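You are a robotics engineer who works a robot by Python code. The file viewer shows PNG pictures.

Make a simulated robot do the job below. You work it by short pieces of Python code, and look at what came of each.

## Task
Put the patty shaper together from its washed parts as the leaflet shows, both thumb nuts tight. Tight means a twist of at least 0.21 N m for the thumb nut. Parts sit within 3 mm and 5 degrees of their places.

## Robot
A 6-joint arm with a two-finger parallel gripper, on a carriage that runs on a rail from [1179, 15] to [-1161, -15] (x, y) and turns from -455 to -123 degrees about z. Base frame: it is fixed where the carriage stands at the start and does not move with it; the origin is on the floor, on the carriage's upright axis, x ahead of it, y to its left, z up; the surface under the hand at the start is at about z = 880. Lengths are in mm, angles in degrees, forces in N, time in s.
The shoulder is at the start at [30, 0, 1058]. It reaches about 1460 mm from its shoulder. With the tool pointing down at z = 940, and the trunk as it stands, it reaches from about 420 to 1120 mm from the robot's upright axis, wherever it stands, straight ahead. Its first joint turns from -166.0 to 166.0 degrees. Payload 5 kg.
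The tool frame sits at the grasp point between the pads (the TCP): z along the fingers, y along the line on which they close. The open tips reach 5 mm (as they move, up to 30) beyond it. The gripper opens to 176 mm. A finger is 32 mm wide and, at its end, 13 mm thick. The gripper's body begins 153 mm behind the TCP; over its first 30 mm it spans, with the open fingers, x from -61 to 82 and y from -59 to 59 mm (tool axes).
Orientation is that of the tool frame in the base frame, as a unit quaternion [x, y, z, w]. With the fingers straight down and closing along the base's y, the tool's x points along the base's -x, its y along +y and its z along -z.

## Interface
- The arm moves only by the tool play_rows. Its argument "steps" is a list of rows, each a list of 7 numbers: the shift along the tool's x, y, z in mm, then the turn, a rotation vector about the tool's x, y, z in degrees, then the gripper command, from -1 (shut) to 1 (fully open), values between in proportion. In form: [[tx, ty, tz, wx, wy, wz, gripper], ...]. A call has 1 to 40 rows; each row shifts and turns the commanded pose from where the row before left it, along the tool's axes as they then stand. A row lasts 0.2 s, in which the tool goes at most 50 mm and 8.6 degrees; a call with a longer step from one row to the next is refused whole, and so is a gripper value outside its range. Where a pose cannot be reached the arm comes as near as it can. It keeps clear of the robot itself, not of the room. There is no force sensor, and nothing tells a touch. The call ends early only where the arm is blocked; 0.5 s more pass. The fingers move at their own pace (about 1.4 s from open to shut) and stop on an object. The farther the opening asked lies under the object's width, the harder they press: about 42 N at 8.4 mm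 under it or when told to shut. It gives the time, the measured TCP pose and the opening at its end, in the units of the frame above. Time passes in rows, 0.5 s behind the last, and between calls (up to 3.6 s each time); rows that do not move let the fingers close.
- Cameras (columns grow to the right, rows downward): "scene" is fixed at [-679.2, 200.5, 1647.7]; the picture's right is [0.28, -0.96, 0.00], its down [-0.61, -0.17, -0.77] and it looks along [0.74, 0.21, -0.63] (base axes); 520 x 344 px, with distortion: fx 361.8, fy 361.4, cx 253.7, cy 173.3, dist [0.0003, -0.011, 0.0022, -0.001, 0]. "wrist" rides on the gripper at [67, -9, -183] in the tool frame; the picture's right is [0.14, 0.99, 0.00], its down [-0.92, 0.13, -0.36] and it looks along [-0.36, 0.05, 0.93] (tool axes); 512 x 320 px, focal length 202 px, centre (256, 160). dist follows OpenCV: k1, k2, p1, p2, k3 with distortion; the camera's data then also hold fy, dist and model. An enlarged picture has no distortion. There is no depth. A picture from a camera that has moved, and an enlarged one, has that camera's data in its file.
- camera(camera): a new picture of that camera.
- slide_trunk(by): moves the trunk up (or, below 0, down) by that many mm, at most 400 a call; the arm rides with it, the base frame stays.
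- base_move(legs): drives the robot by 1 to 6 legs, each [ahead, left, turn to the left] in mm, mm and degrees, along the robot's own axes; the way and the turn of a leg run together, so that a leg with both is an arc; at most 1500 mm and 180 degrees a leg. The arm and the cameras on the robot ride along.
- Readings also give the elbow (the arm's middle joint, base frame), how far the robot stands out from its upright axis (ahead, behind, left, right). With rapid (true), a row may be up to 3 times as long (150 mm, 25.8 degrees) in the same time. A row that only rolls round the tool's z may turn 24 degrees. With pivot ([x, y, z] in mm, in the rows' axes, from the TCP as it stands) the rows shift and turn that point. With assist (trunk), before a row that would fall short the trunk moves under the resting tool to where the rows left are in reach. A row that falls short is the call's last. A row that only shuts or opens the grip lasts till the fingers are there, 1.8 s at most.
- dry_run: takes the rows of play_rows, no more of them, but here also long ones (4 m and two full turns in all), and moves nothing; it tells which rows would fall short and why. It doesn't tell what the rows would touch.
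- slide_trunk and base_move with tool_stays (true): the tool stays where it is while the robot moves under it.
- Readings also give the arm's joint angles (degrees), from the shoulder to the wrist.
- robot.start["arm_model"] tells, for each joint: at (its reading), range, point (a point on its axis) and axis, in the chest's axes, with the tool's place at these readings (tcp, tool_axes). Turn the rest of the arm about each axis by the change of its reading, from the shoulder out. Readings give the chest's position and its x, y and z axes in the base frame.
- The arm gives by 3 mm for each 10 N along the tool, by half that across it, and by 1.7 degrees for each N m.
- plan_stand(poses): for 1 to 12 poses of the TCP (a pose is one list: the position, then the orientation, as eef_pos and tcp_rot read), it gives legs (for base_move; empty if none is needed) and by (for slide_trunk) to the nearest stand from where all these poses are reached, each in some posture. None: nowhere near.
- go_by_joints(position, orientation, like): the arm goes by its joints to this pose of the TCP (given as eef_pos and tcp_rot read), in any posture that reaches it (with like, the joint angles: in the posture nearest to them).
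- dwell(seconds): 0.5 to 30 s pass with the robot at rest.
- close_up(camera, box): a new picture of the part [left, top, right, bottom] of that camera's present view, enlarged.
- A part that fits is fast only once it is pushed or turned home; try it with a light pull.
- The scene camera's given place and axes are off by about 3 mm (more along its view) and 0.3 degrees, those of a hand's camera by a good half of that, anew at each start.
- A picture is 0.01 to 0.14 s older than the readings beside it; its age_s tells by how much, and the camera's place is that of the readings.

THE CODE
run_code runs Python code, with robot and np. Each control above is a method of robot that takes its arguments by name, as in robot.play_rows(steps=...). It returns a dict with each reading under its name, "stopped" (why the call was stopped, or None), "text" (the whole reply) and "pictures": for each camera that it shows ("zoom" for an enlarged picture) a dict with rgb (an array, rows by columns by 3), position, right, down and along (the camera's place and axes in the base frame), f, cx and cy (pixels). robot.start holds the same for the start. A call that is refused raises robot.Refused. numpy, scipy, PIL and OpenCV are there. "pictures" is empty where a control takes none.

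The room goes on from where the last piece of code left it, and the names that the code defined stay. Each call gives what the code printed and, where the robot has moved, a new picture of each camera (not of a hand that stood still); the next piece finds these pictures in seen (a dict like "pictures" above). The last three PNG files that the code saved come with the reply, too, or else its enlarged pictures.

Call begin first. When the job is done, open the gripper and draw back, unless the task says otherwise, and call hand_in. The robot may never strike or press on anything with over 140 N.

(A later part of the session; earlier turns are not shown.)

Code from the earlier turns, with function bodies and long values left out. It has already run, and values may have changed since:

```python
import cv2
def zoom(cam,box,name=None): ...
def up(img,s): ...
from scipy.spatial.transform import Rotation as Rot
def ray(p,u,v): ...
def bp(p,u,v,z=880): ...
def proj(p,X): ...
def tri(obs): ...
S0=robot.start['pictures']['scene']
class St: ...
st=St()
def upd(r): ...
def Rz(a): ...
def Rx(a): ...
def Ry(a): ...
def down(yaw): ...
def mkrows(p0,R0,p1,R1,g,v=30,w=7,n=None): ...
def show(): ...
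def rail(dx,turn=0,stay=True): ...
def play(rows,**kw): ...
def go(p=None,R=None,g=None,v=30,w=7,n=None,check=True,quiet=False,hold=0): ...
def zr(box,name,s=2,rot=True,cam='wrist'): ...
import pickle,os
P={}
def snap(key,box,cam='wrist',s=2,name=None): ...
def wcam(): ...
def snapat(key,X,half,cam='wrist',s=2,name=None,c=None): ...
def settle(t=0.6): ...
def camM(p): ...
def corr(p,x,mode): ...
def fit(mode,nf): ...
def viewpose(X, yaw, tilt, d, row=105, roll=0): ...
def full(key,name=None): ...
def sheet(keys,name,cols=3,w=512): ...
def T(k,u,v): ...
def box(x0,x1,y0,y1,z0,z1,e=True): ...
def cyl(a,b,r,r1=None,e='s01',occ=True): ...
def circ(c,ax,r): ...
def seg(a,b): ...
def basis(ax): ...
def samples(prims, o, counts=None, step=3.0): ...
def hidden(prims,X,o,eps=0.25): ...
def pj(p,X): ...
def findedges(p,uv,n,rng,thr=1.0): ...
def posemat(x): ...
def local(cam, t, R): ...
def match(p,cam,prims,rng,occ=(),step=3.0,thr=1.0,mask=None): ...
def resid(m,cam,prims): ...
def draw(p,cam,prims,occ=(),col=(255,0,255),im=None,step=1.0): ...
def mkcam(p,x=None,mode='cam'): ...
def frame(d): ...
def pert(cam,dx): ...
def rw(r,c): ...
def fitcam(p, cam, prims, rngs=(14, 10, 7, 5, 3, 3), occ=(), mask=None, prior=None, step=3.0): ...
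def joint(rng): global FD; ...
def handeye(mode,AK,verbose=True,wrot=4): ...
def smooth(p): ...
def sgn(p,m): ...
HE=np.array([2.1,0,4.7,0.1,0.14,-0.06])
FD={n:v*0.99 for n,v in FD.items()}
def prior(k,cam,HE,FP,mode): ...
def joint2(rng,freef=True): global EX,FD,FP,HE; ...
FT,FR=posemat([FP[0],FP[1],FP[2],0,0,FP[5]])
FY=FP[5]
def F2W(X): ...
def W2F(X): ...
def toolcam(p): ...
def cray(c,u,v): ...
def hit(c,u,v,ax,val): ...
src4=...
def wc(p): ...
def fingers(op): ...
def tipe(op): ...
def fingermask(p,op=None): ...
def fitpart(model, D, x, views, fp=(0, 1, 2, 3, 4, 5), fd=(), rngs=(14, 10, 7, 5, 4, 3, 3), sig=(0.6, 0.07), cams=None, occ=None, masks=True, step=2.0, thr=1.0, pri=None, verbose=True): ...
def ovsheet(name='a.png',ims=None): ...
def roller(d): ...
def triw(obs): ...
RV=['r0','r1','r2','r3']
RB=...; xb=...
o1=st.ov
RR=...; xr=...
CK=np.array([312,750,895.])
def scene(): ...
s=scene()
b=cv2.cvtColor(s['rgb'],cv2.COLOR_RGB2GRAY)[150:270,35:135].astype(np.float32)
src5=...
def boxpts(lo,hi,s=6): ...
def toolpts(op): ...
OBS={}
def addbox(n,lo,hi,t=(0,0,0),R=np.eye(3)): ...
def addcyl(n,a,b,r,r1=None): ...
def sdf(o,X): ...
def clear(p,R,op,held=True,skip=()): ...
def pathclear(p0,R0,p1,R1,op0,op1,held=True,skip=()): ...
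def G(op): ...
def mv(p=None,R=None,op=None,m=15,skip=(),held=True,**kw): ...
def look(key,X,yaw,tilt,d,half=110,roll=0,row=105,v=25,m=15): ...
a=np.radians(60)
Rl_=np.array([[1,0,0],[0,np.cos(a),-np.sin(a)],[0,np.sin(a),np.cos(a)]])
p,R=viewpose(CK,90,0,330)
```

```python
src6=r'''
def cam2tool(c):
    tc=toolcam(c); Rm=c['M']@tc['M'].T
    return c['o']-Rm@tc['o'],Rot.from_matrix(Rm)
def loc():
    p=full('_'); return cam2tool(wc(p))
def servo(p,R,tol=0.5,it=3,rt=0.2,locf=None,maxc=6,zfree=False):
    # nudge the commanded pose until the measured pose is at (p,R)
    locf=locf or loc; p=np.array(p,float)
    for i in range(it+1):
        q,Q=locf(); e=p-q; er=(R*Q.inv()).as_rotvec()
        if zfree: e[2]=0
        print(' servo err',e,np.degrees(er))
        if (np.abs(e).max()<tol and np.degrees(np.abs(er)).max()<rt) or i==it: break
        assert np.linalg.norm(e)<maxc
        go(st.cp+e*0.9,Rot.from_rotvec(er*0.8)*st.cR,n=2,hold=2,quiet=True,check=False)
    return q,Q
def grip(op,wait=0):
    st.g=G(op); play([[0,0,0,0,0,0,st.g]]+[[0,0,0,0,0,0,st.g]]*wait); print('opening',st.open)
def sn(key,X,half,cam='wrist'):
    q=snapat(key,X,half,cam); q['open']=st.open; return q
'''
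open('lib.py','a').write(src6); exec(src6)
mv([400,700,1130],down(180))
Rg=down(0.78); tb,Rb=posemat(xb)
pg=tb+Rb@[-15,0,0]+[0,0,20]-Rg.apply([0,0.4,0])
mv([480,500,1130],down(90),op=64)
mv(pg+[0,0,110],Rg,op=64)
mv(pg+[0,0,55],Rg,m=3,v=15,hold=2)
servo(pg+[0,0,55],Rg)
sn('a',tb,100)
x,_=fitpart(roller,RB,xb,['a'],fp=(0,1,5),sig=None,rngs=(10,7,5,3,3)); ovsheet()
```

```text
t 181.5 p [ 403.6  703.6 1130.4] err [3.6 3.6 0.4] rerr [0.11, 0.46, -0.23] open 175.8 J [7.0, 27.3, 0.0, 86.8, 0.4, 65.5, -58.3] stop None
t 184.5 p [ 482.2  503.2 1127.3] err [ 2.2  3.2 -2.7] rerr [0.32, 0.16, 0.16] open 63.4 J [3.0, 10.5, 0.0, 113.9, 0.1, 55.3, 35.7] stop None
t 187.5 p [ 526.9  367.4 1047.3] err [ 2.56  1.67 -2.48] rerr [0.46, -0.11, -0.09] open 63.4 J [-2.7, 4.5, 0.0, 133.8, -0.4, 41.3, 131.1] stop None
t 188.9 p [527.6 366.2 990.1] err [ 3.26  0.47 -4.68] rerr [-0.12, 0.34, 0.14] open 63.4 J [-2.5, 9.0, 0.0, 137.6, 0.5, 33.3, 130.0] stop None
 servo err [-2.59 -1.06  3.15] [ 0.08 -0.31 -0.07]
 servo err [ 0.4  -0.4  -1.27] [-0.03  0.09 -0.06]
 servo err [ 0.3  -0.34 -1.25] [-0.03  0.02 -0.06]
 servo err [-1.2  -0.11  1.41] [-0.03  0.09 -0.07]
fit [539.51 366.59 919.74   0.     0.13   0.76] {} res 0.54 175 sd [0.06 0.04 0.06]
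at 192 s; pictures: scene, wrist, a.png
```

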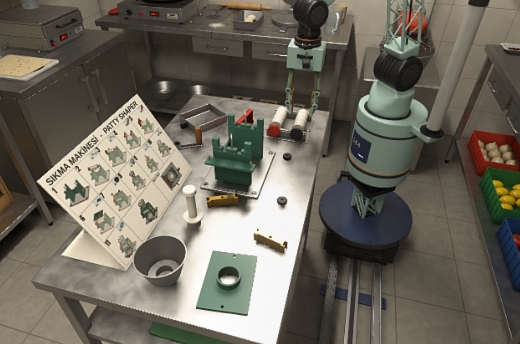

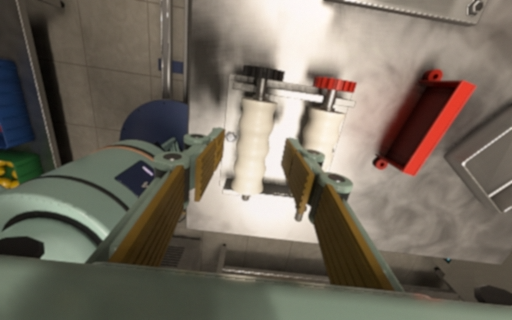

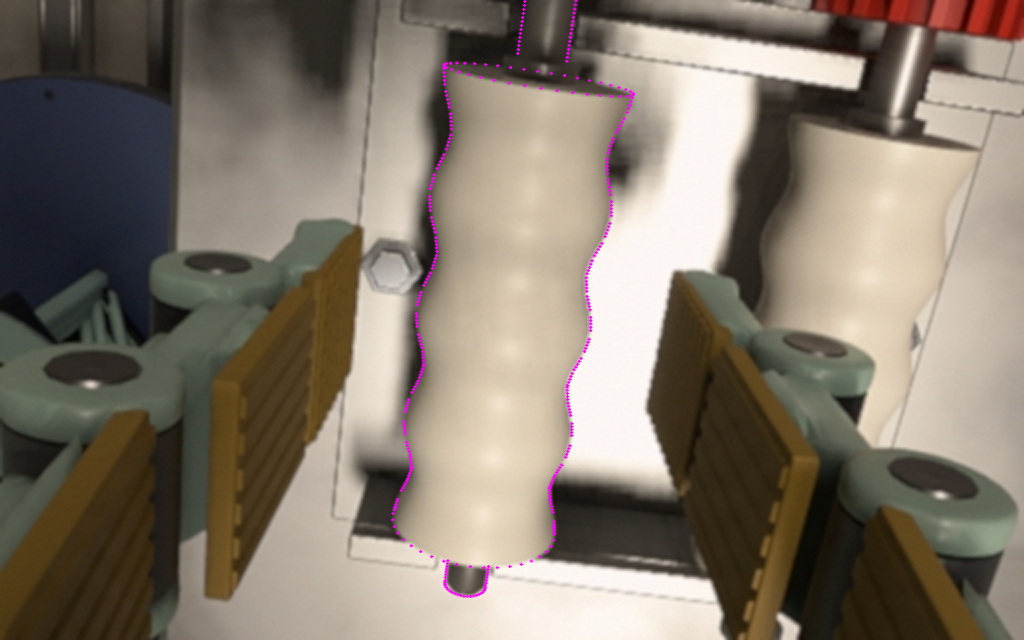

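```python
def trial(ax,steps):
    for d in steps:
        v=np.zeros(3); v[ax]=d
        go(st.cp+v,n=1,hold=0,quiet=True,check=False)
        c=wcam(); q,Q=cam2tool(mkcam(dict(c,tp=st.p,tR=st.R),HE,'cam'))
        print(ax,'cmd',st.cp-b0,'tcp',st.p-b0,'cam',q-b0,st.r['joint angles'],st.r['chest position'][2])
b0=st.cp.copy()
trial(2,[0.5]*8+[-0.5]*8)
trial(1,[0.5]*6+[-0.5]*6)
```

```text
2 cmd [0.  0.  0.5] tcp [ 3.06  2.29 -1.74] cam [ 1.58  1.39 -3.14] [-3.0, 9.0, 0.0, 137.3, -0.3, 33.8, 131.2] 1057.9
2 cmd [0. 0. 1.] tcp [ 2.46  1.99 -1.84] cam [ 2.6   2.96 -0.51] [-3.1, 8.9, 0.0, 137.2, -0.3, 33.9, 131.2] 1057.9
2 cmd [0.  0.  1.5] tcp [3.16 1.49 0.66] cam [ 2.09  2.87 -0.  ] [-3.1, 8.8, 0.0, 137.2, -0.3, 34.1, 131.2] 1057.9
2 cmd [0. 0. 2.] tcp [3.06 1.49 0.46] cam [ 2.14  2.93 -0.19] [-3.1, 8.8, 0.0, 137.2, -0.3, 34.1, 131.2] 1057.9
2 cmd [0.  0.  2.5] tcp [3.06 1.49 1.96] cam [2.25 1.3  0.25] [-3.1, 8.7, 0.0, 137.1, -0.3, 34.2, 131.2] 1057.9
2 cmd [0. 0. 3.] tcp [2.96 1.59 1.76] cam [2.29 1.36 0.06] [-3.1, 8.7, 0.0, 137.1, -0.3, 34.2, 131.2] 1057.9
2 cmd [0.  0.  3.5] tcp [2.96 1.59 1.66] cam [2.19 1.35 0.06] [-3.1, 8.7, 0.0, 137.1, -0.3, 34.2, 131.2] 1057.9
2 cmd [0. 0. 4.] tcp [2.66 0.99 2.66] cam [2.38 2.34 2.34] [-3.1, 8.6, 0.0, 137.0, -0.3, 34.4, 131.2] 1057.9
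2 cmd [0.  0.  3.5] tcp [2.16 3.69 1.06] cam [1.55 2.86 1.72] [-3.0, 8.8, 0.0, 137.0, -0.3, 34.3, 131.1] 1057.9
2 cmd [0. 0. 3.] tcp [2.26 3.59 1.26] cam [1.6  2.76 1.91] [-3.0, 8.8, 0.0, 137.0, -0.3, 34.2, 131.1] 1057.9
2 cmd [0.  0.  2.5] tcp [1.16 2.39 0.26] cam [0.06 2.7  0.98] [-3.1, 8.9, 0.0, 137.0, -0.3, 34.1, 131.3] 1057.9
2 cmd [0. 0. 2.] tcp [1.26 2.29 0.46] cam [0.16 2.65 1.15] [-3.1, 8.9, 0.0, 137.0, -0.3, 34.1, 131.2] 1057.9
2 cmd [0.  0.  1.5] tcp [ 2.36  1.29 -0.44] cam [1.32 1.02 1.36] [-3.2, 8.8, 0.0, 137.1, -0.3, 34.1, 131.3] 1057.9
2 cmd [0. 0. 1.] tcp [ 2.36  1.29 -0.44] cam [1.32 1.02 1.26] [-3.2, 8.8, 0.0, 137.1, -0.3, 34.1, 131.3] 1057.9
2 cmd [0.  0.  0.5] tcp [ 0.86  2.09 -1.04] cam [-0.04  1.16 -0.65] [-3.2, 9.0, 0.0, 137.2, -0.3, 33.9, 131.3] 1057.9
2 cmd [0. 0. 0.] tcp [ 0.96  2.09 -0.84] cam [ 0.03  1.2  -0.45] [-3.2, 8.9, 0.0, 137.2, -0.3, 33.9, 131.3] 1057.9
1 cmd [0.  0.5 0. ] tcp [ 0.66  2.29 -2.44] cam [ 0.93  1.06 -1.12] [-3.2, 9.0, 0.0, 137.3, -0.3, 33.8, 131.3] 1057.9
1 cmd [0. 1. 0.] tcp [ 1.16  1.99 -1.84] cam [ 0.62  1.88 -0.35] [-3.1, 9.1, 0.0, 137.2, -0.3, 33.8, 131.2] 1057.9
1 cmd [0.  1.5 0. ] tcp [ 2.16  3.39 -1.84] cam [ 1.24  4.3  -0.5 ] [-3.0, 9.2, 0.0, 137.0, -0.3, 33.8, 131.1] 1057.9
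1 cmd [0. 2. 0.] tcp [ 2.16  3.29 -1.84] cam [ 1.32  4.26 -0.5 ] [-3.0, 9.2, 0.0, 137.1, -0.3, 33.8, 131.1] 1057.9
1 cmd [0.  2.5 0. ] tcp [ 2.06  4.29 -1.14] cam [ 0.85  4.52 -1.09] [-2.8, 9.2, 0.0, 137.0, -0.2, 33.8, 130.9] 1057.9
1 cmd [0. 3. 0.] tcp [ 1.96  4.29 -1.14] cam [ 0.81  4.46 -1.07] [-2.9, 9.2, 0.0, 137.0, -0.3, 33.8, 131.0] 1057.9
1 cmd [0.  2.5 0. ] tcp [ 1.96  4.19 -1.14] cam [ 0.74  4.39 -1.06] [-2.9, 9.2, 0.0, 137.0, -0.3, 33.8, 131.0] 1057.9
1 cmd [0. 2. 0.] tcp [ 2.76  4.79 -1.84] cam [ 1.53  2.86 -2.38] [-2.9, 9.1, 0.0, 137.1, -0.3, 33.8, 131.1] 1057.9
1 cmd [0.  1.5 0. ] tcp [ 2.36  3.69 -1.34] cam [ 0.78  2.6  -0.69] [-3.0, 9.1, 0.0, 137.2, -0.3, 33.7, 131.1] 1057.9
1 cmd [0. 1. 0.] tcp [ 2.36  3.79 -1.34] cam [ 0.7   2.55 -0.69] [-3.0, 9.1, 0.0, 137.2, -0.3, 33.8, 131.1] 1057.9
1 cmd [0.  0.5 0. ] tcp [ 2.36  3.89 -1.34] cam [ 0.69  2.72 -0.69] [-3.0, 9.1, 0.0, 137.2, -0.3, 33.8, 131.1] 1057.9
1 cmd [0. 0. 0.] tcp [ 2.06  1.89 -2.14] cam [ 2.11  1.43 -1.66] [-3.0, 9.0, 0.0, 137.3, -0.3, 33.7, 131.2] 1057.9
at 203 s; pictures: scene, wrist
```

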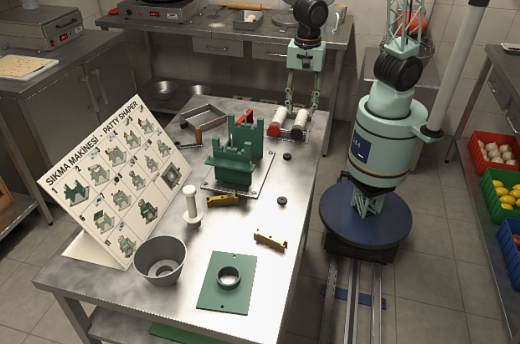

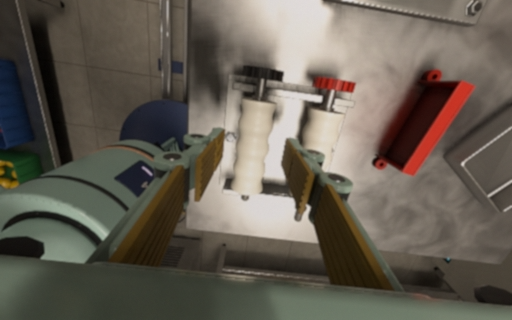

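```python
st.off=np.array([1.6,1.9,-1.2])
mv(pg-st.off,st.cR,m=2,v=10,hold=2,held=False)
q,Q=loc(); print(q-pg)
sn('a',tb,110)
x,_=fitpart(roller,RB,[15,0,20,0,0,0],['a'],fp=(0,1,2,4,5),sig=None,cams=[toolcam(P['a'])],rngs=(14,10,7,5,3,3)) if False else (None,None)
# roller pose in the tool frame (the roller's +x is the tool's -x)
x,_=fitpart(roller,RB,[-15,0.4,20,0,0,180],['a'],fp=(0,1,2,4,5),sig=None,cams=[toolcam(P['a'])],rngs=(14,10,7,5,3,3)); ovsheet()
```

```text
t 204.4 p [525.2 364.7 937.8] err [ 2.46  0.87 -3.18] rerr [-0.02, 0.16, 0.28] open 63.6 J [-3.1, 14.1, 0.0, 140.6, -0.4, 25.3, 131.3] stop None
[ 0.72 -0.78 -0.57]
fit [-14.39   1.27  19.76   0.    -0.13 180.1 ] {} res 0.44 170 sd [0.09 0.04 0.25 0.16 0.05]
at 204 s; pictures: scene, wrist, a.png
```

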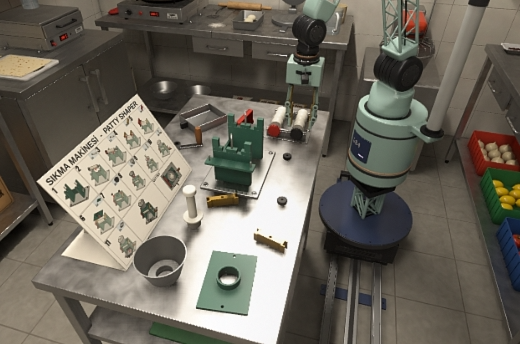

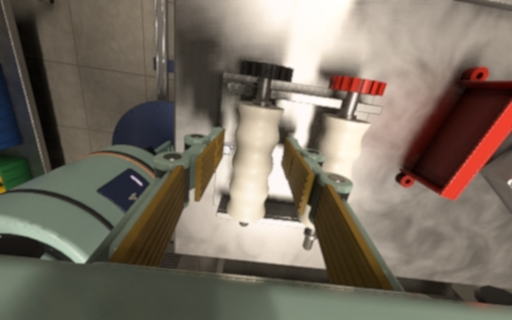

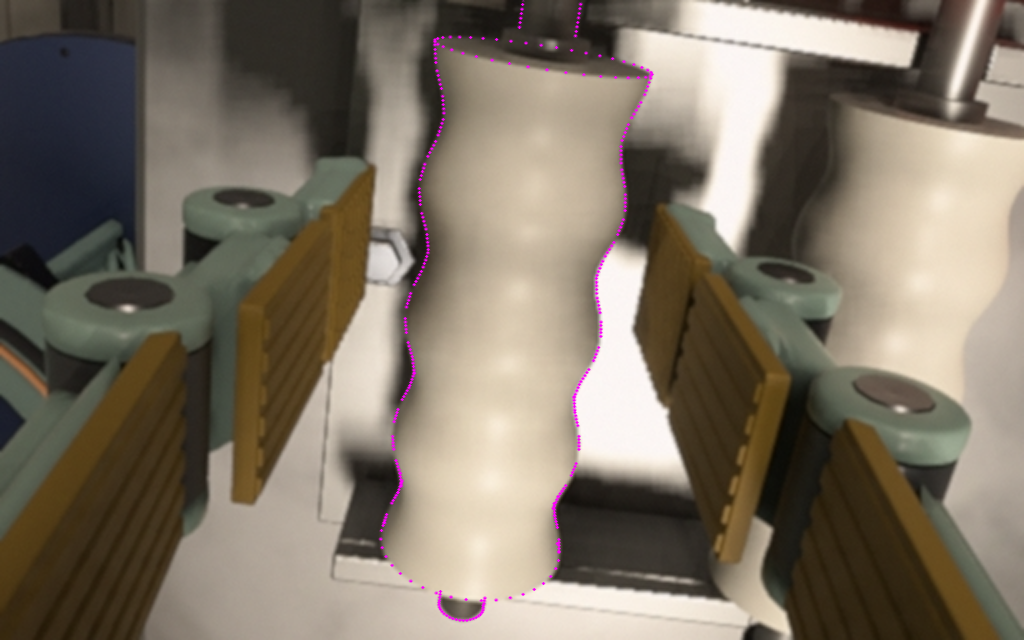

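```python
def tmove(d,**kw):
    return go(st.cp+st.cR.apply(d),check=False,**kw)
tmove([0,0.85,0],n=1,quiet=True)
grip(33,2); show()
go(st.cp+[0,0,25],v=6,quiet=True); go(st.cp+[0,0,80],v=20)
def held(model,D,x,key='h',box=[156,40,356,240],fp=(0,1,2,4,5),rngs=(12,8,5,4,3,3),**kw):
    p=snap(key,box); p['open']=st.open
    x,D=fitpart(model,D,x,[key],fp=fp,sig=None,cams=[toolcam(p)],rngs=rngs,**kw); return x
hb=held(roller,RB,[-14.4,0.4,19.8,0,0,180],box=[130,55,382,240]); ovsheet('h.png')
```

```text
opening 43.1
t 206.1 p [524.9 366.2 938.3] err [ 2.17  1.52 -2.68] rerr [-0.13, 0.16, 0.28] open 43.1 J [-3.0, 14.2, 0.0, 140.6, -0.2, 25.3, 131.2] stop None
t 208.8 p [ 525.4  364.7 1042.7] err [ 2.67  0.02 -3.28] rerr [-0.13, 0.04, 0.28] open 43.1 J [-3.2, 4.8, 0.0, 133.9, -0.2, 41.3, 131.3] stop None
fit [-14.52   0.23  18.84   0.    -0.19 180.01] {} res 0.64 211 sd [0.07 0.06 0.24 0.17 0.06]
at 209 s; pictures: scene, wrist, h.png
```

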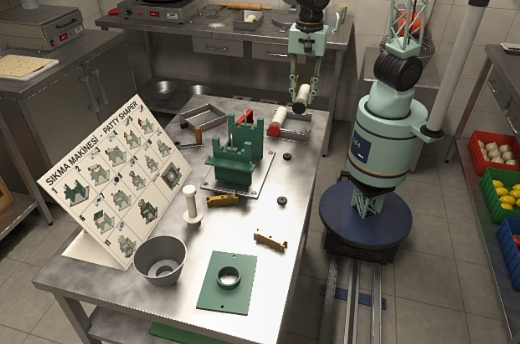

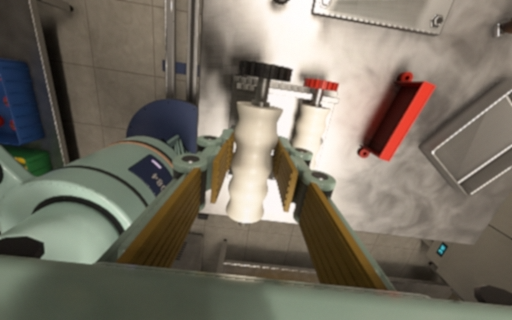

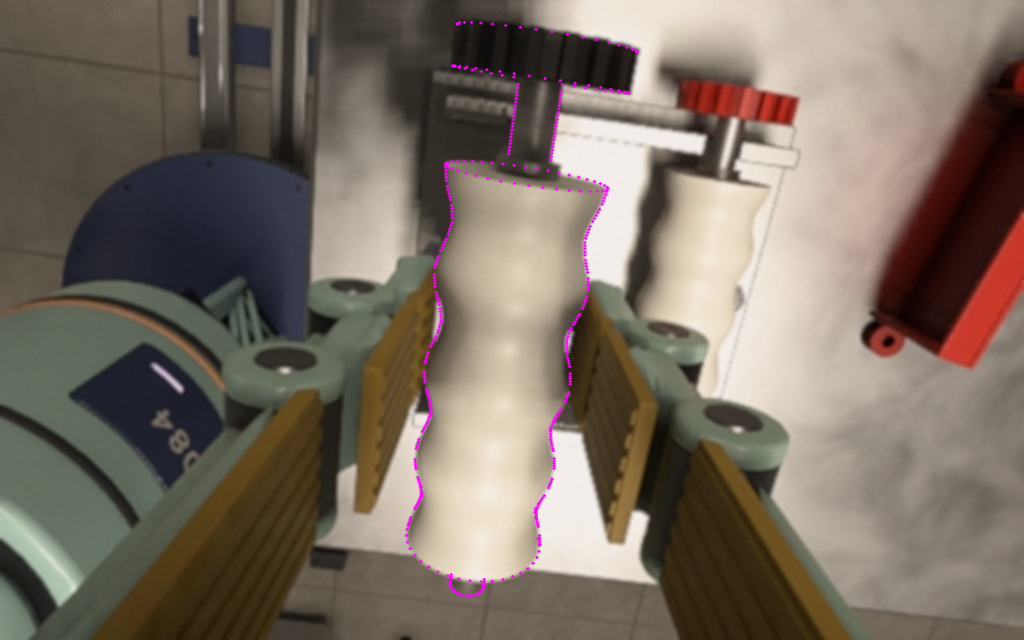

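```python
s4=src4.replace("a['o']*0.65+b['o']*0.35","a['o']*0.55+b['o']*0.45").replace("0.35*rv","0.5*rv").replace("    st.ov=[draw","    st.lc=[lc(i,x,dv[i]) for i in range(nv)]; st.dv=dv; st.sd=np.sqrt(np.diag(np.linalg.inv(H))); st.res=(float(np.median(np.abs(allr))) if allr else 9,len(allr))\n    st.ov=[draw")
exec(s4)
src7=r'''
PL=[]   # placed parts: (prims, pose in the frame's coordinates)
st.hp=None   # held: (prims, pose in the tool frame)
def fat(prims,e=1.2):
    L=[]
    for p in prims:
        if p[0]=='box': L.append(('box',p[1]-e,p[2]+e,p[3]))
        elif p[0]=='cyl' and p[6]:
            ax=(p[2]-p[1])/np.linalg.norm(p[2]-p[1]); L.append(('cyl',p[1]-e*ax,p[2]+e*ax,max(p[3],p[4])+e,max(p[3],p[4])+e,'',True))
    return L
def occl(p,frame_too=False):
    # occluders in the base frame for picture p
    q,Q=cam2tool(wc(p)) if p['cam']=='wrist' else (p['tp'],p['tR']); L=[]
    for pr,x in PL:
        t,R=posemat(x); L.append((fat(pr),F2W(t),FR@R))
    if st.hp is not None:
        t,R=posemat(st.hp[1]); L.append((fat(st.hp[0]),q+Q.apply(t),Q.as_matrix()@R))
    if frame_too: L.append((fat(frame(FD),0.5),FT,FR))
    def f(X,o):
        h=np.zeros(len(X),bool)
        for pr,t,R in L: h|=hidden(pr,(X-t)@R,(o-t)@R)
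        return h
    return f
FX=np.r_[FT,0,0,FY]
def locF(half=135,at=(0,0,130),key='F',rngs=(10,7,5,4,3,3),verbose=True):
    p=sn(key,F2W(at),half); os.remove(key+'.png')
    fitpart(frame,FD,FX,[key],fp=(),sig=(0.8,0.08),occ=occl(p),rngs=rngs,step=2.5,verbose=False)
    c=st.lc[0]; cw=dict(c,o=F2W(c['o']),M=FR@c['M']); p['wcfix']=cw; q,Q=cam2tool(cw)
    if verbose: print(' locF dv',st.dv[0],'sd',st.sd[:3],'res',np.round(st.res,2))
    st.off=q-st.cp; st.q,st.Q=q,Q
    return q,Q
def heldF(q,Q,x=None):
    # pose of the held part in the frame's coordinates
    t,R=posemat(st.hp[1] if x is None else x); return W2F(q+Q.apply(t)),Rot.from_matrix(FR.T@Q.as_matrix()@R)
def toolfor(xF,x=None):
    # tool pose that brings the held part to pose xF (frame coordinates)
    t,R=posemat(st.hp[1] if x is None else x); tf,Rf=posemat(xF); Q=Rot.from_matrix(FR@Rf@R.T)
    return F2W(tf)-Q.apply(t),Q
def setheld(prims,x):
    st.hp=(prims,np.array(x,float)); t,R=posemat(x)
    st.held=samples(prims,np.array([0,0,1000.]),step=4)[0]@R.T+t
'''
open('lib.py','a').write(src7); exec(src7)
hb=np.array([-14.5,0.23,19.3,0,-0.15,180.0]); setheld(roller(RB),hb); del OBS['rollB']
def rolltarget(Y,z,h,tilt=0):
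    # roller pose in frame coordinates; its roll is such that the tool is tilted by tilt
    return [0,Y,z,180+tilt,0,0]
p,Q=toolfor(rolltarget(23,235,hb)); print(p,Q.as_quat(),np.degrees((Q*down(FY).inv()).as_rotvec()))
mv([500,400,1150],Q); mv(p,Q,hold=2); settle()
q,Q1=locF(); t,R=heldF(q,Q1); print(t,R.as_euler('xyz',degrees=True)); ovsheet()
```

```text
[ 217.28  535.76 1137.97] [-0.01  1.    0.    0.  ] [ 0.   -0.15 -0.  ]
t 210.0 p [ 499.4  400.9 1149.4] err [-0.6  0.9 -0.6] rerr [-0.12, 0.03, 0.16] open 43.1 J [-2.4, 2.3, 0.0, 121.4, -0.1, 56.5, 130.3] stop None
t 212.8 p [ 220.3  538.3 1137.3] err [ 3.02  2.54 -0.67] rerr [0.11, 0.15, 0.16] open 43.1 J [-11.3, 26.8, 0.0, 86.7, -0.1, 66.3, 139.2] stop None
 locF dv [ 0.15 -0.03  0.24  0.03  0.02  0.02] sd [0.14 0.16 0.34] res [  0.7 353. ]
[  3.43  24.66 235.8 ] [-179.93    0.14    0.06]
at 213 s; pictures: scene, wrist, a.png
```

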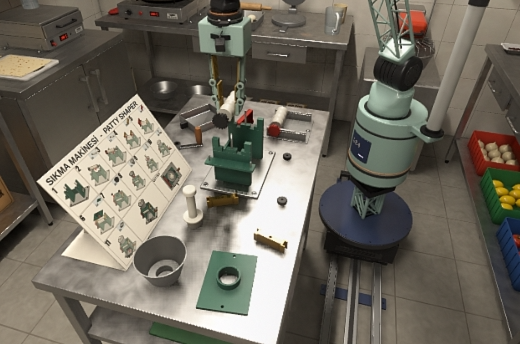

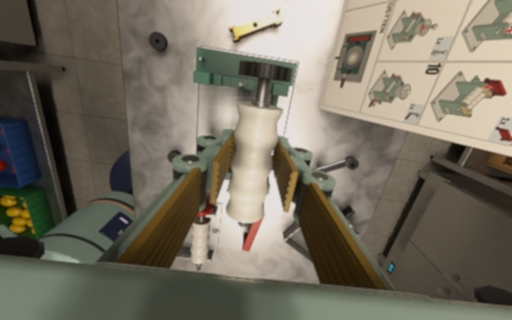

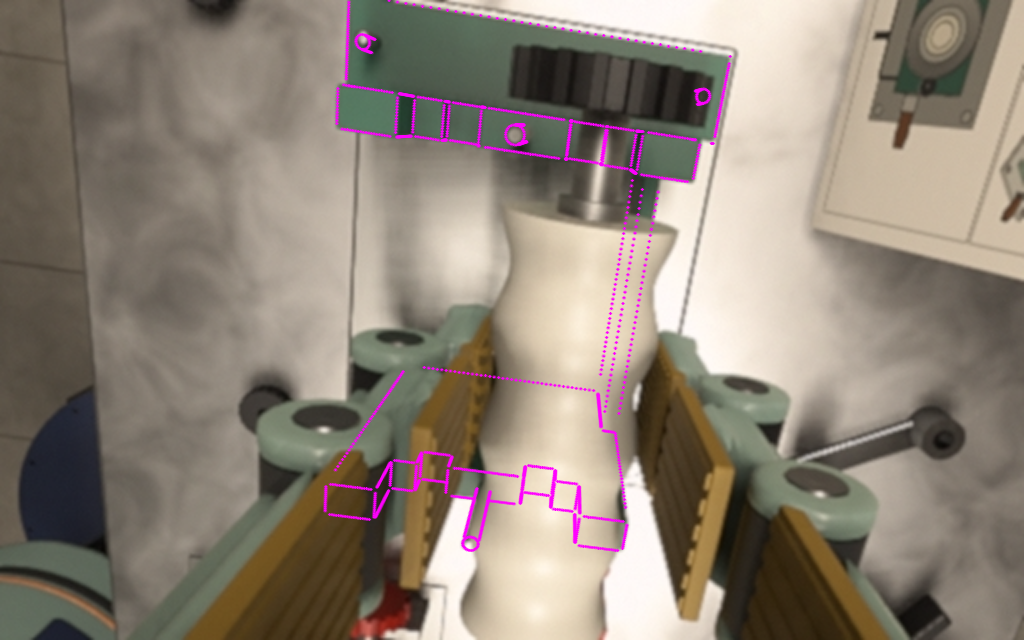

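```python
def bring(xF,v=8,it=2,tol=0.3,rt=0.15,locf=None,verbose=True):
    # move the held part to pose xF, with the offset measured last; then measure and nudge
    locf=locf or locF
    p,Q=toolfor(xF)
    for i in range(it+1):
        e=p-st.q; er=(Q*st.Q.inv())
        if i>0 and np.abs(e[:2]).max()<tol and abs(e[2])<2*tol and np.degrees(np.abs(er.as_rotvec())).max()<rt: break
        go(st.cp+e,er*st.cR,v=v,w=4,hold=2,quiet=True,check=(i==0))
        q,Q1=locf(); t,R=heldF(q,Q1); tf,Rf=posemat(xF)
        if verbose: print('part at',t,'rot err',np.degrees((R*Rot.from_matrix(Rf).inv()).as_rotvec()))
    return t
bring(rolltarget(23,190,hb),it=1)
bring(rolltarget(23,148,hb),it=2); ovsheet()
print(held(roller,RB,hb,box=[130,55,382,240]))
sn('s',F2W([-40,10,140]),44,'scene')
```

```text
locF dv [-0.29 -0.69 -0.15  0.04  0.04 -0.  ] sd [0.08 0.09 0.2 ] res [  0.65 440.  ]
part at [ -1.43  22.61 188.19] rot err [0.19 0.17 0.09]
 locF dv [ 0.44  0.94  0.42  0.07  0.08 -0.01] sd [0.08 0.1  0.26] res [  0.66 419.  ]
part at [  0.75  23.28 189.55] rot err [-0.42  0.08  0.15]
 locF dv [ 0.4  -0.08  0.45  0.12  0.01  0.05] sd [0.04 0.05 0.15] res [  0.67 445.  ]
part at [ -0.98  22.57 149.67] rot err [0.06 0.11 0.12]
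 locF dv [ 0.08  0.08 -0.2   0.08 -0.01  0.01] sd [0.04 0.05 0.15] res [  0.67 456.  ]
part at [  0.98  22.97 147.54] rot err [ 0.23 -0.38 -0.39]
 locF dv [ 0.45 -0.54  0.51  0.06  0.02 -0.  ] sd [0.04 0.05 0.15] res [  0.67 457.  ]
part at [ -0.24  23.03 148.59] rot err [0.09 0.19 0.13]
fit [-14.55   0.28  19.09   0.     0.04 180.01] {} res 0.68 196 sd [0.07 0.06 0.25 0.16 0.06]
[-14.55   0.28  19.09   0.     0.04 180.01]
at 219 s; pictures: scene, wrist, a.png, h.png, s.png
```

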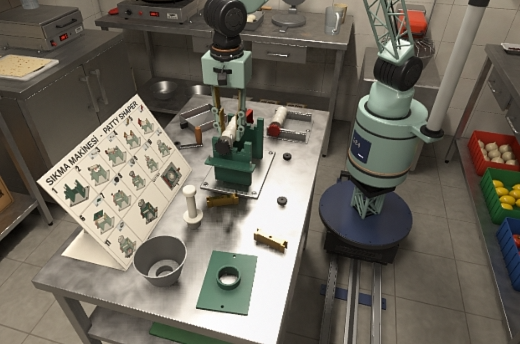

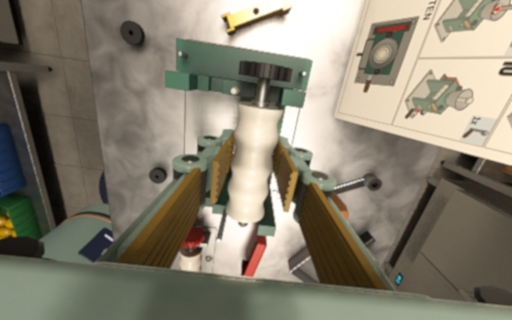

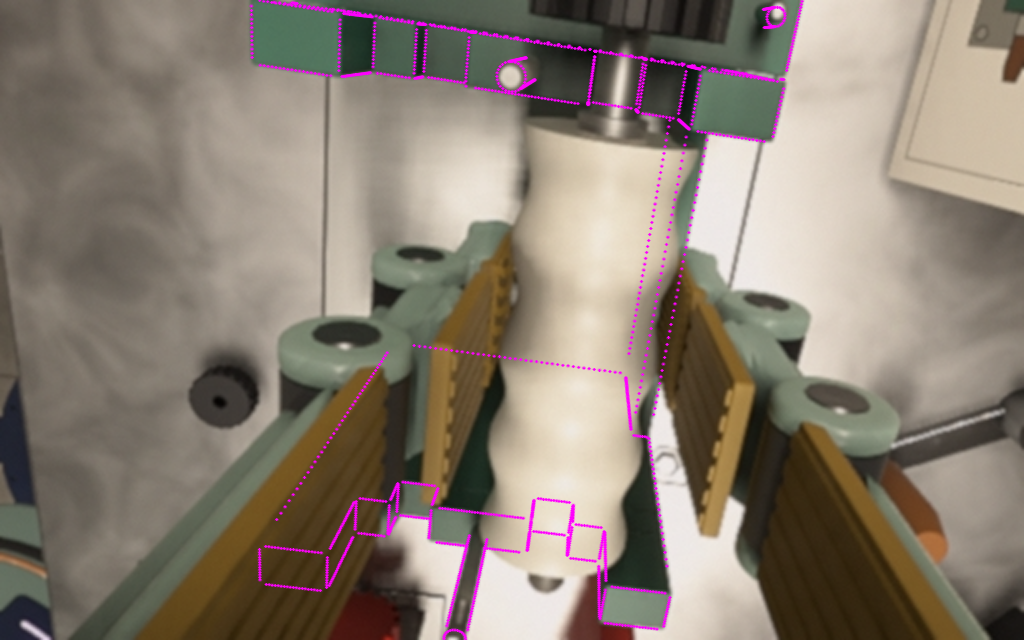

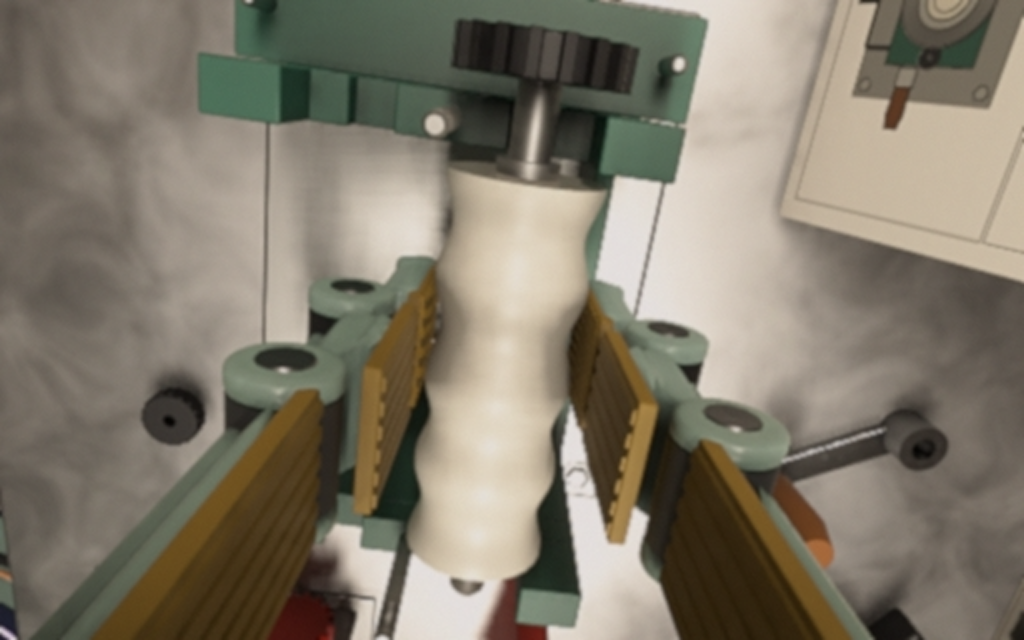

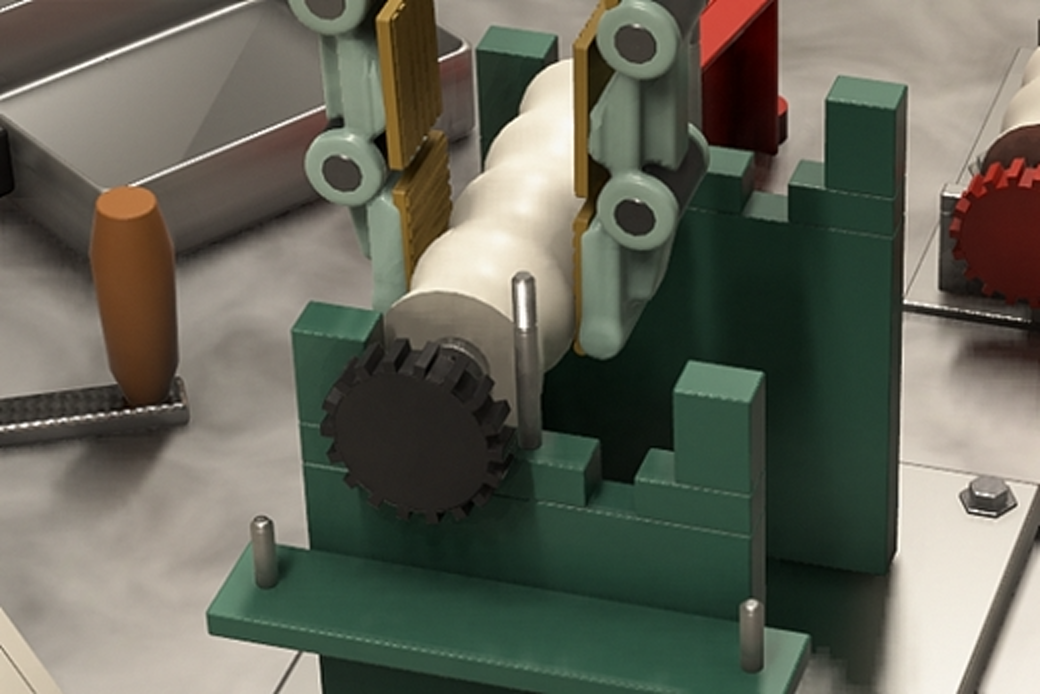

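```python
def rep(xF=None):
    q,Q=locF(verbose=False); t,R=heldF(q,Q); 
    print('part at',t,'rot',R.as_euler('xyz',degrees=True) if xF is None else np.degrees((R*Rot.from_matrix(posemat(xF)[1]).inv()).as_rotvec()),'off',st.off,'res',np.round(st.res,2),'open',st.open); return t
def dF(d,v=2,hold=1,**kw): go(st.cp+FR@np.array(d,float),v=v,hold=hold,quiet=True,check=False,**kw)
dF([0,0,-9]); t=rep()
dF([0,0,-6]); t=rep()
```

```text
part at [ -1.75  22.86 142.38] rot [-179.83    0.86    0.06] off [1.31 0.84 3.37] res [  0.65 477.  ] open 43.1
part at [ -1.51  23.26 140.1 ] rot [-179.84    1.51    0.16] off [1.77 1.22 7.25] res [  0.56 395.  ] open 43.1
at 221 s; pictures: scene, wrist, 378_zoom.png, 381_zoom.png
```

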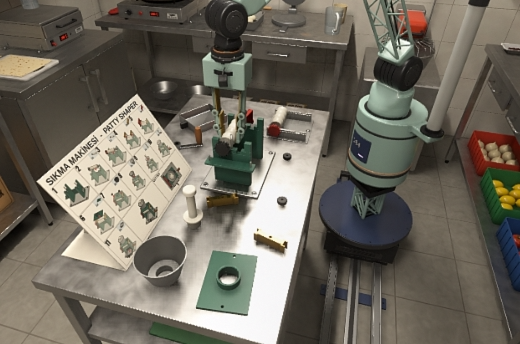

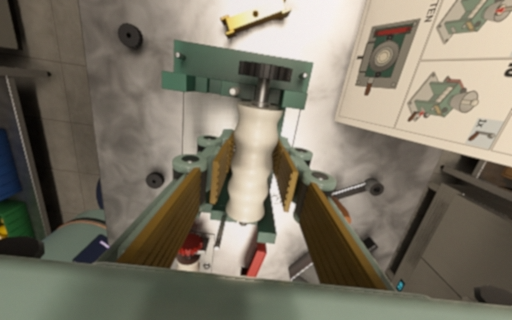

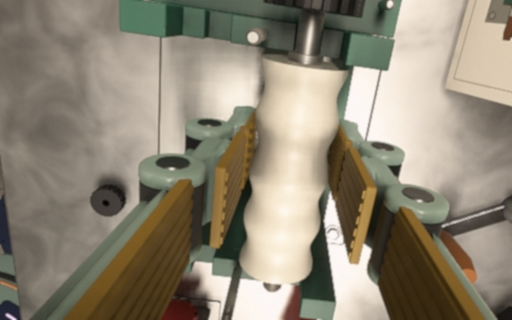

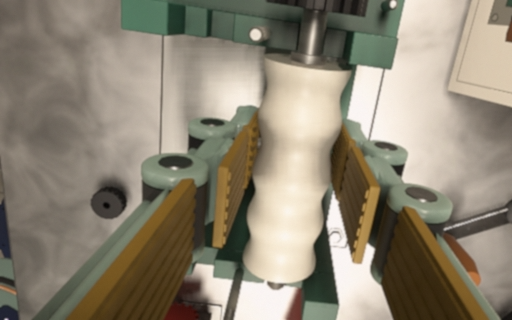

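```python
dF([0,0,12]); t=rep()
snap('a',[235,58,321,112]); 
c=toolcam(P['a']); tt,RRm=posemat(hb)
def roller(d):
    g=type('G',(),d); L=[]
    xs=np.linspace(-g.L,g.L,25); rr=g.R-(g.R-g.r)*np.abs(np.sin((xs+g.L)/(2*g.L)*4*np.pi))**g.pw
    for i in range(24): L.append(cyl((xs[i],0,0),(xs[i+1],0,0),rr[i],rr[i+1],e='s'+('0' if i==0 else '')+('1' if i==23 else '')))
    L.append(cyl((-g.g0,0,0),(-g.cl,0,0),g.rs,e='s')); L.append(cyl((g.cl,0,0),(g.e,0,0),g.rs,e='s1' if not g.red else 's'))
    for s in (-1,1): L.append(cyl((s*g.L,0,0),(s*g.cl,0,0),g.clr,e='s1'))
    L.append(cyl((-g.g1,0,0),(-g.g0,0,0),g.gr,e='01'))
    if g.red:
        L.append(cyl((g.e,0,0),(g.e+g.ct,0,0),g.cr)); L.append(cyl((g.e+g.ct,0,0),(g.e2,0,0),g.r2,e='s1'))
    return L
RB.update(cl=64.,clr=8.5); RR.update(cl=64.,clr=8.5)
P['a']['open']=st.open
fitpart(roller,RB,hb,['a'],fp=(0,1),fd=('cl','clr','rs','g0','g1'),sig=None,cams=[c],rngs=(12,8,6,5),step=0.7); ovsheet()
```

```text
part at [ -1.55  23.23 145.35] rot [-179.91    0.14    0.11] off [1.26 1.22 0.16] res [  0.65 451.  ] open 43.1
fit [-14.66   0.49  19.3    0.    -0.15 180.  ] {'cl': 63.9, 'clr': 9.1, 'rs': 6.1, 'g0': 84.5, 'g1': 95.0} res 0.78 181 sd [0.04 0.02]
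at 223 s; pictures: scene, wrist, a.png
```

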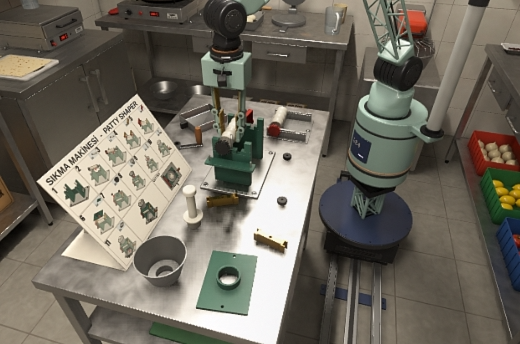

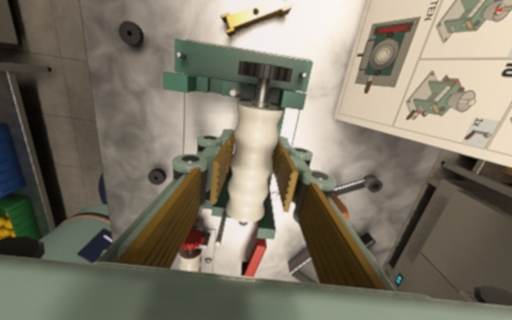

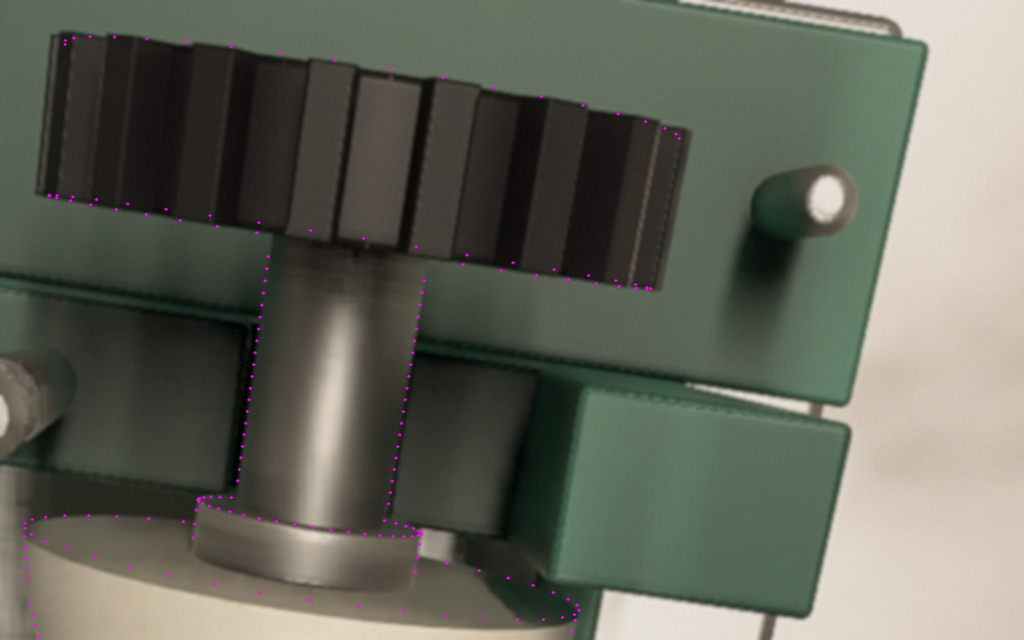

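```python
RB.update(cl=64.,clr=9.); RR.update(cl=64.,clr=9.); setheld(roller(RB),[-14.55,0.3,19.2,0,-0.1,180])
dF([1.3,-0.2,0]); t=rep()
if abs(t[0])>0.4: dF([-0.7*t[0],0.7*(23-t[1]),0]); t=rep()
dF([0,0,-5]); t=rep()
```

```text
part at [  0.05  22.79 144.97] rot [-179.89    0.14    0.11] off [ 1.54  0.91 -0.31] res [  0.69 460.  ] open 43.1
part at [  0.73  22.06 139.44] rot [-179.9     0.08    0.15] off [ 2.2   0.18 -0.86] res [  0.62 424.  ] open 43.1
at 225 s; pictures: scene, wrist, 390_zoom.png, 393_zoom.png
```

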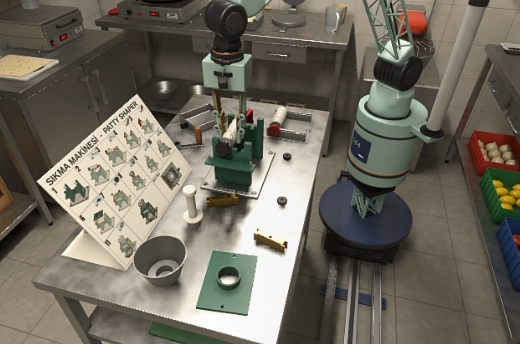

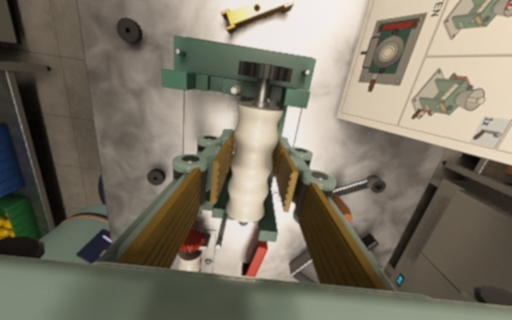

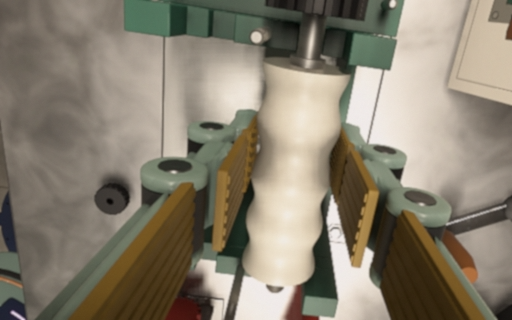

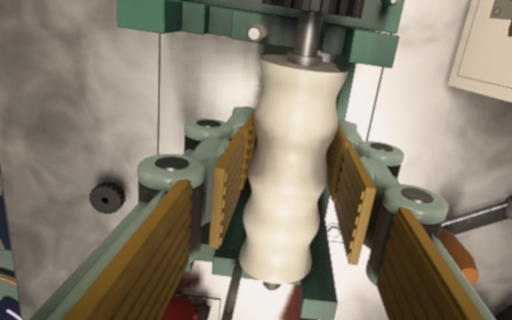

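```python
dF([-0.4,0.7,-4]); t=rep()
dF([-0.5*t[0],0.5*(23-t[1]),-3]); t=rep()
dF([0,0,-2]); t=rep()
dF([0,0,-1.5]); t=rep()
```

```text
part at [  0.32  23.34 136.16] rot [-179.79    0.16    0.09] off [ 2.21  0.74 -0.11] res [  0.63 426.  ] open 43.1
part at [  0.25  23.47 133.46] rot [179.98   0.03   0.01] off [2.26 1.13 0.16] res [  0.57 453.  ] open 43.1
part at [  0.59  23.4  132.22] rot [179.98  -0.37   0.08] off [2.46 1.05 0.81] res [  0.58 441.  ] open 43.1
part at [  0.67  23.33 131.48] rot [-179.9    -0.87    0.13] off [2.37 0.92 1.44] res [  0.52 402.  ] open 43.1
at 227 s; pictures: scene, wrist, 400_zoom.png, 403_zoom.png, 406_zoom.png
```

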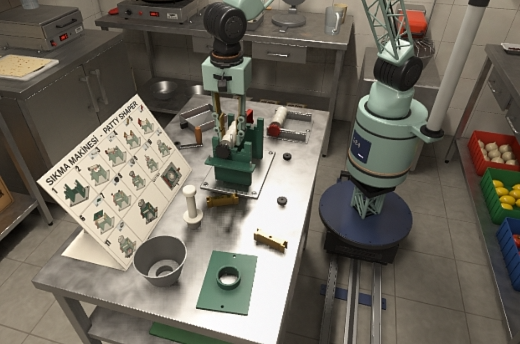

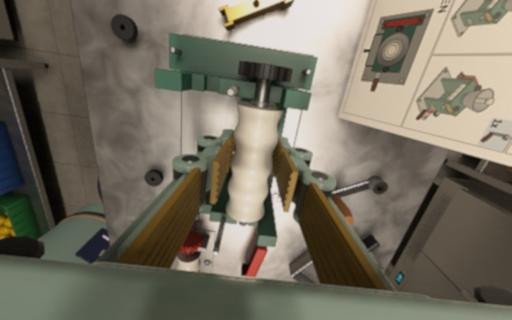

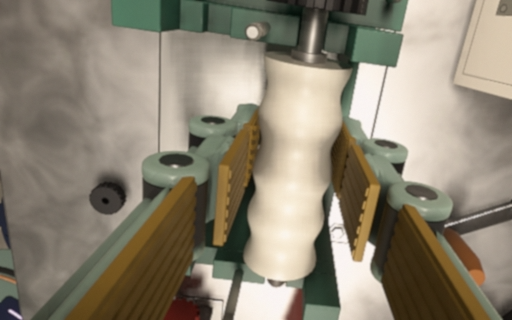

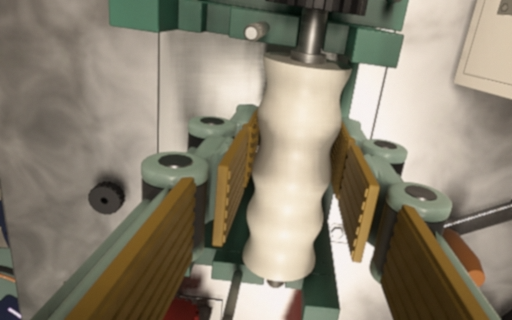

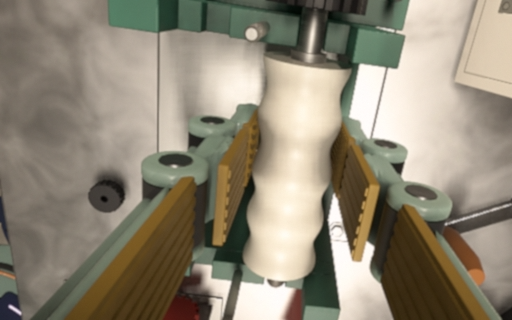

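```python
dF([-0.4,-0.2,0.7]); grip(58,1)
st.hp=None; st.held=None
dF([0,0,30],v=6); dF([0,0,60],v=20,hold=2)
def partF(model,D,x,keys,fp=(0,1,2,3,4,5),fd=(),rngs=(12,8,5,4,3,3),sig=(0.2,0.03),frame_occ=True,**kw):
    # fit a part's pose in the frame's coordinates from pictures already located against the frame
    cams=[local(wc(P[k]),FT,FR) for k in keys]; oc=[occl(P[k],frame_occ) for k in keys]
    def occ(X,o):
        i=int(np.argmin([np.linalg.norm(c['o']-o) for c in cams])); return oc[i](X@FR.T+FT,F2W(o))
    return fitpart(model,D,x,keys,fp=fp,fd=fd,rngs=rngs,sig=sig,cams=cams,occ=occ,**kw)
PL.append((roller(RB),[0,23,131,0,0,0]))
mv(op=120,m=5,hold=4); locF(key='A1')
p,R=viewpose(F2W([0,0,130]),90,30,300); mv(p,R,hold=2); settle(); locF(key='A2')
PL.pop(); x,_=partF(roller,RB,[0,23,131,0,0,0],['A1','A2'],fp=(0,1,2,4,5)); ovsheet()
```

```text
opening 58.5
t 233.1 p [ 218.3  536.5 1123. ] err [ 3.44  1.68 -0.39] rerr [0.01, 0.05, 0.2] open 120.1 J [-11.4, 27.5, 0.0, 87.4, 0.0, 65.2, 139.1] stop None
 locF dv [0.39 0.55 0.4  0.02 0.07 0.04] sd [0.11 0.1  0.15] res [  0.46 751.  ]
t 236.4 p [ 230.   487.5 1129.9] err [ 2.58  0.98 -1.6 ] rerr [0.41, 0.13, 0.45] open 120.1 J [-25.3, 18.4, 0.0, 107.8, -38.7, 46.2, 89.3] stop None
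 locF dv [-0.31  0.79  0.8  -0.11 -0.04  0.02] sd [0.08 0.11 0.11] res [  0.44 772.  ]
fit [  0.55  22.88 131.04   0.    -0.29   0.22] {} res 0.63 491 sd [0.16 0.17 0.24 0.14 0.08]
at 237 s; pictures: scene, wrist, a.png
```

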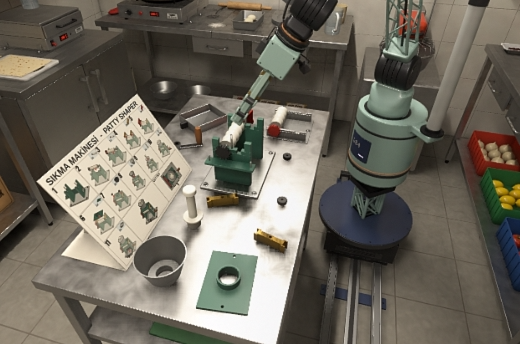

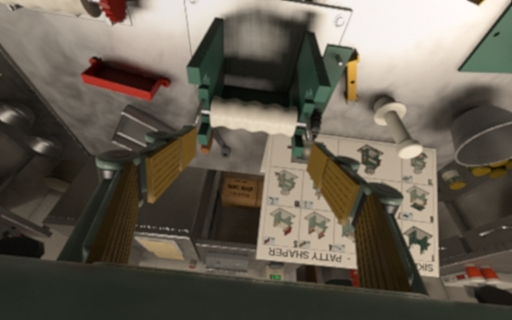

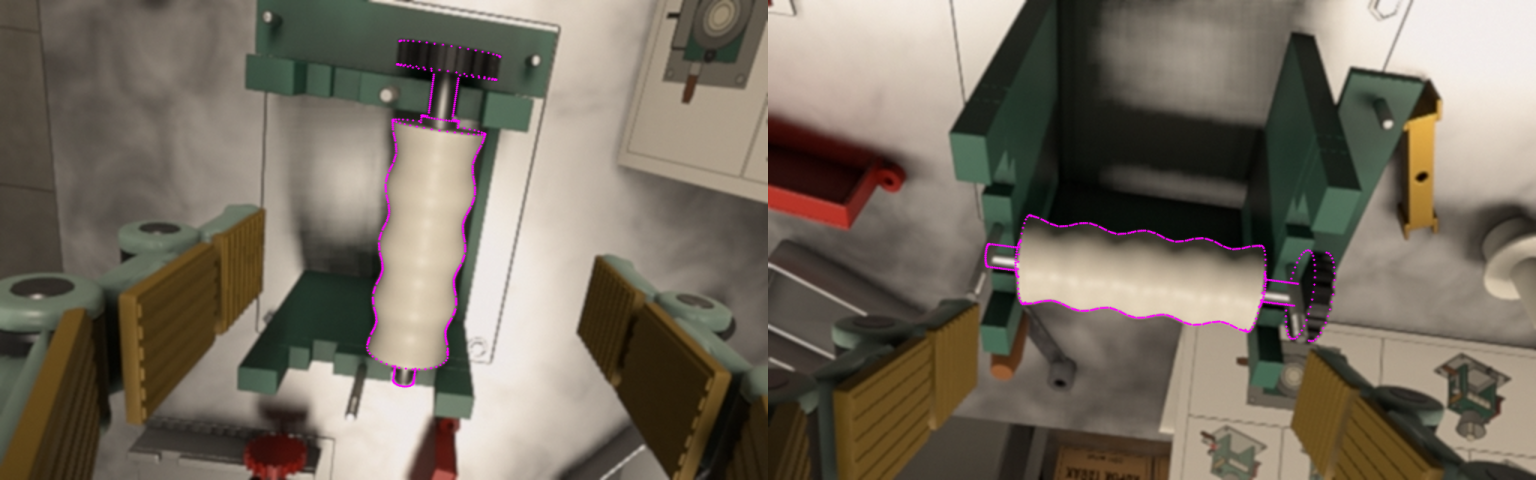

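```python
PL.append((roller(RB),[0.5,22.9,131,0,0,0])); addcyl('rollB',F2W([-60,23,131]),F2W([60,23,131]),22.6); addcyl('rollBg',F2W([-95,23,131]),F2W([-85,23,131]),24.5)
tr,Rr=posemat(xr); pg=tr+Rr@[-15,0,0]+[0,0,21.5]-Rg.apply([0,0.3,0])
mv([300,480,1170],Rg,op=64); mv(pg+[0,0,170],Rg); mv(pg+[0,0,60],Rg,m=3,v=20,hold=2)
def aim(model,D,xt,fp=(0,1,2,4,5),box=[130,55,382,240],key='h',rngs=(16,12,8,5,4,3,3),**kw):
    return held(model,D,xt,key,box,fp,rngs,**kw)
q,Q=loc(); print(q-pg)
def intool(xw,q,Q):
    t,R=posemat(xw); return np.r_[Q.inv().apply(t-q),(Q.inv()*Rot.from_matrix(R)).as_euler('xyz',degrees=True)]
x0=intool(np.r_[xr[:3],180,0,xr[5]],q,Q); print(x0)
x=aim(roller,RR,x0); ovsheet('h.png')
```

```text
t 240.3 p [ 303.9  482.  1168.7] err [ 3.9  2.  -1.3] rerr [0.11, 0.23, 0.14] open 64.2 J [-10.4, 17.5, 0.0, 98.1, 0.1, 64.2, 138.2] stop None
t 242.3 p [ 526.7  452.  1107.6] err [ 3.42  2.44 -3.88] rerr [0.11, 0.57, 0.25] open 64.2 J [4.0, 5.9, 0.0, 122.7, 0.7, 50.8, 123.3] stop None
t 243.9 p [ 527.7  453.  1000.7] err [ 4.42  3.44 -0.78] rerr [-0.0, 0.23, 0.14] open 64.2 J [3.7, 12.9, 0.0, 129.8, 0.1, 37.2, 123.9] stop None
[ 3.94  3.17 59.54]
[ -11.3    -2.84   81.02   -0.      0.21 -179.86]
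fit [ -10.67   -2.07   81.9    -0.      0.44 -179.79] {} res 0.51 316 sd [0.07 0.06 0.32 0.2  0.05]
at 244 s; pictures: scene, wrist, h.png
```

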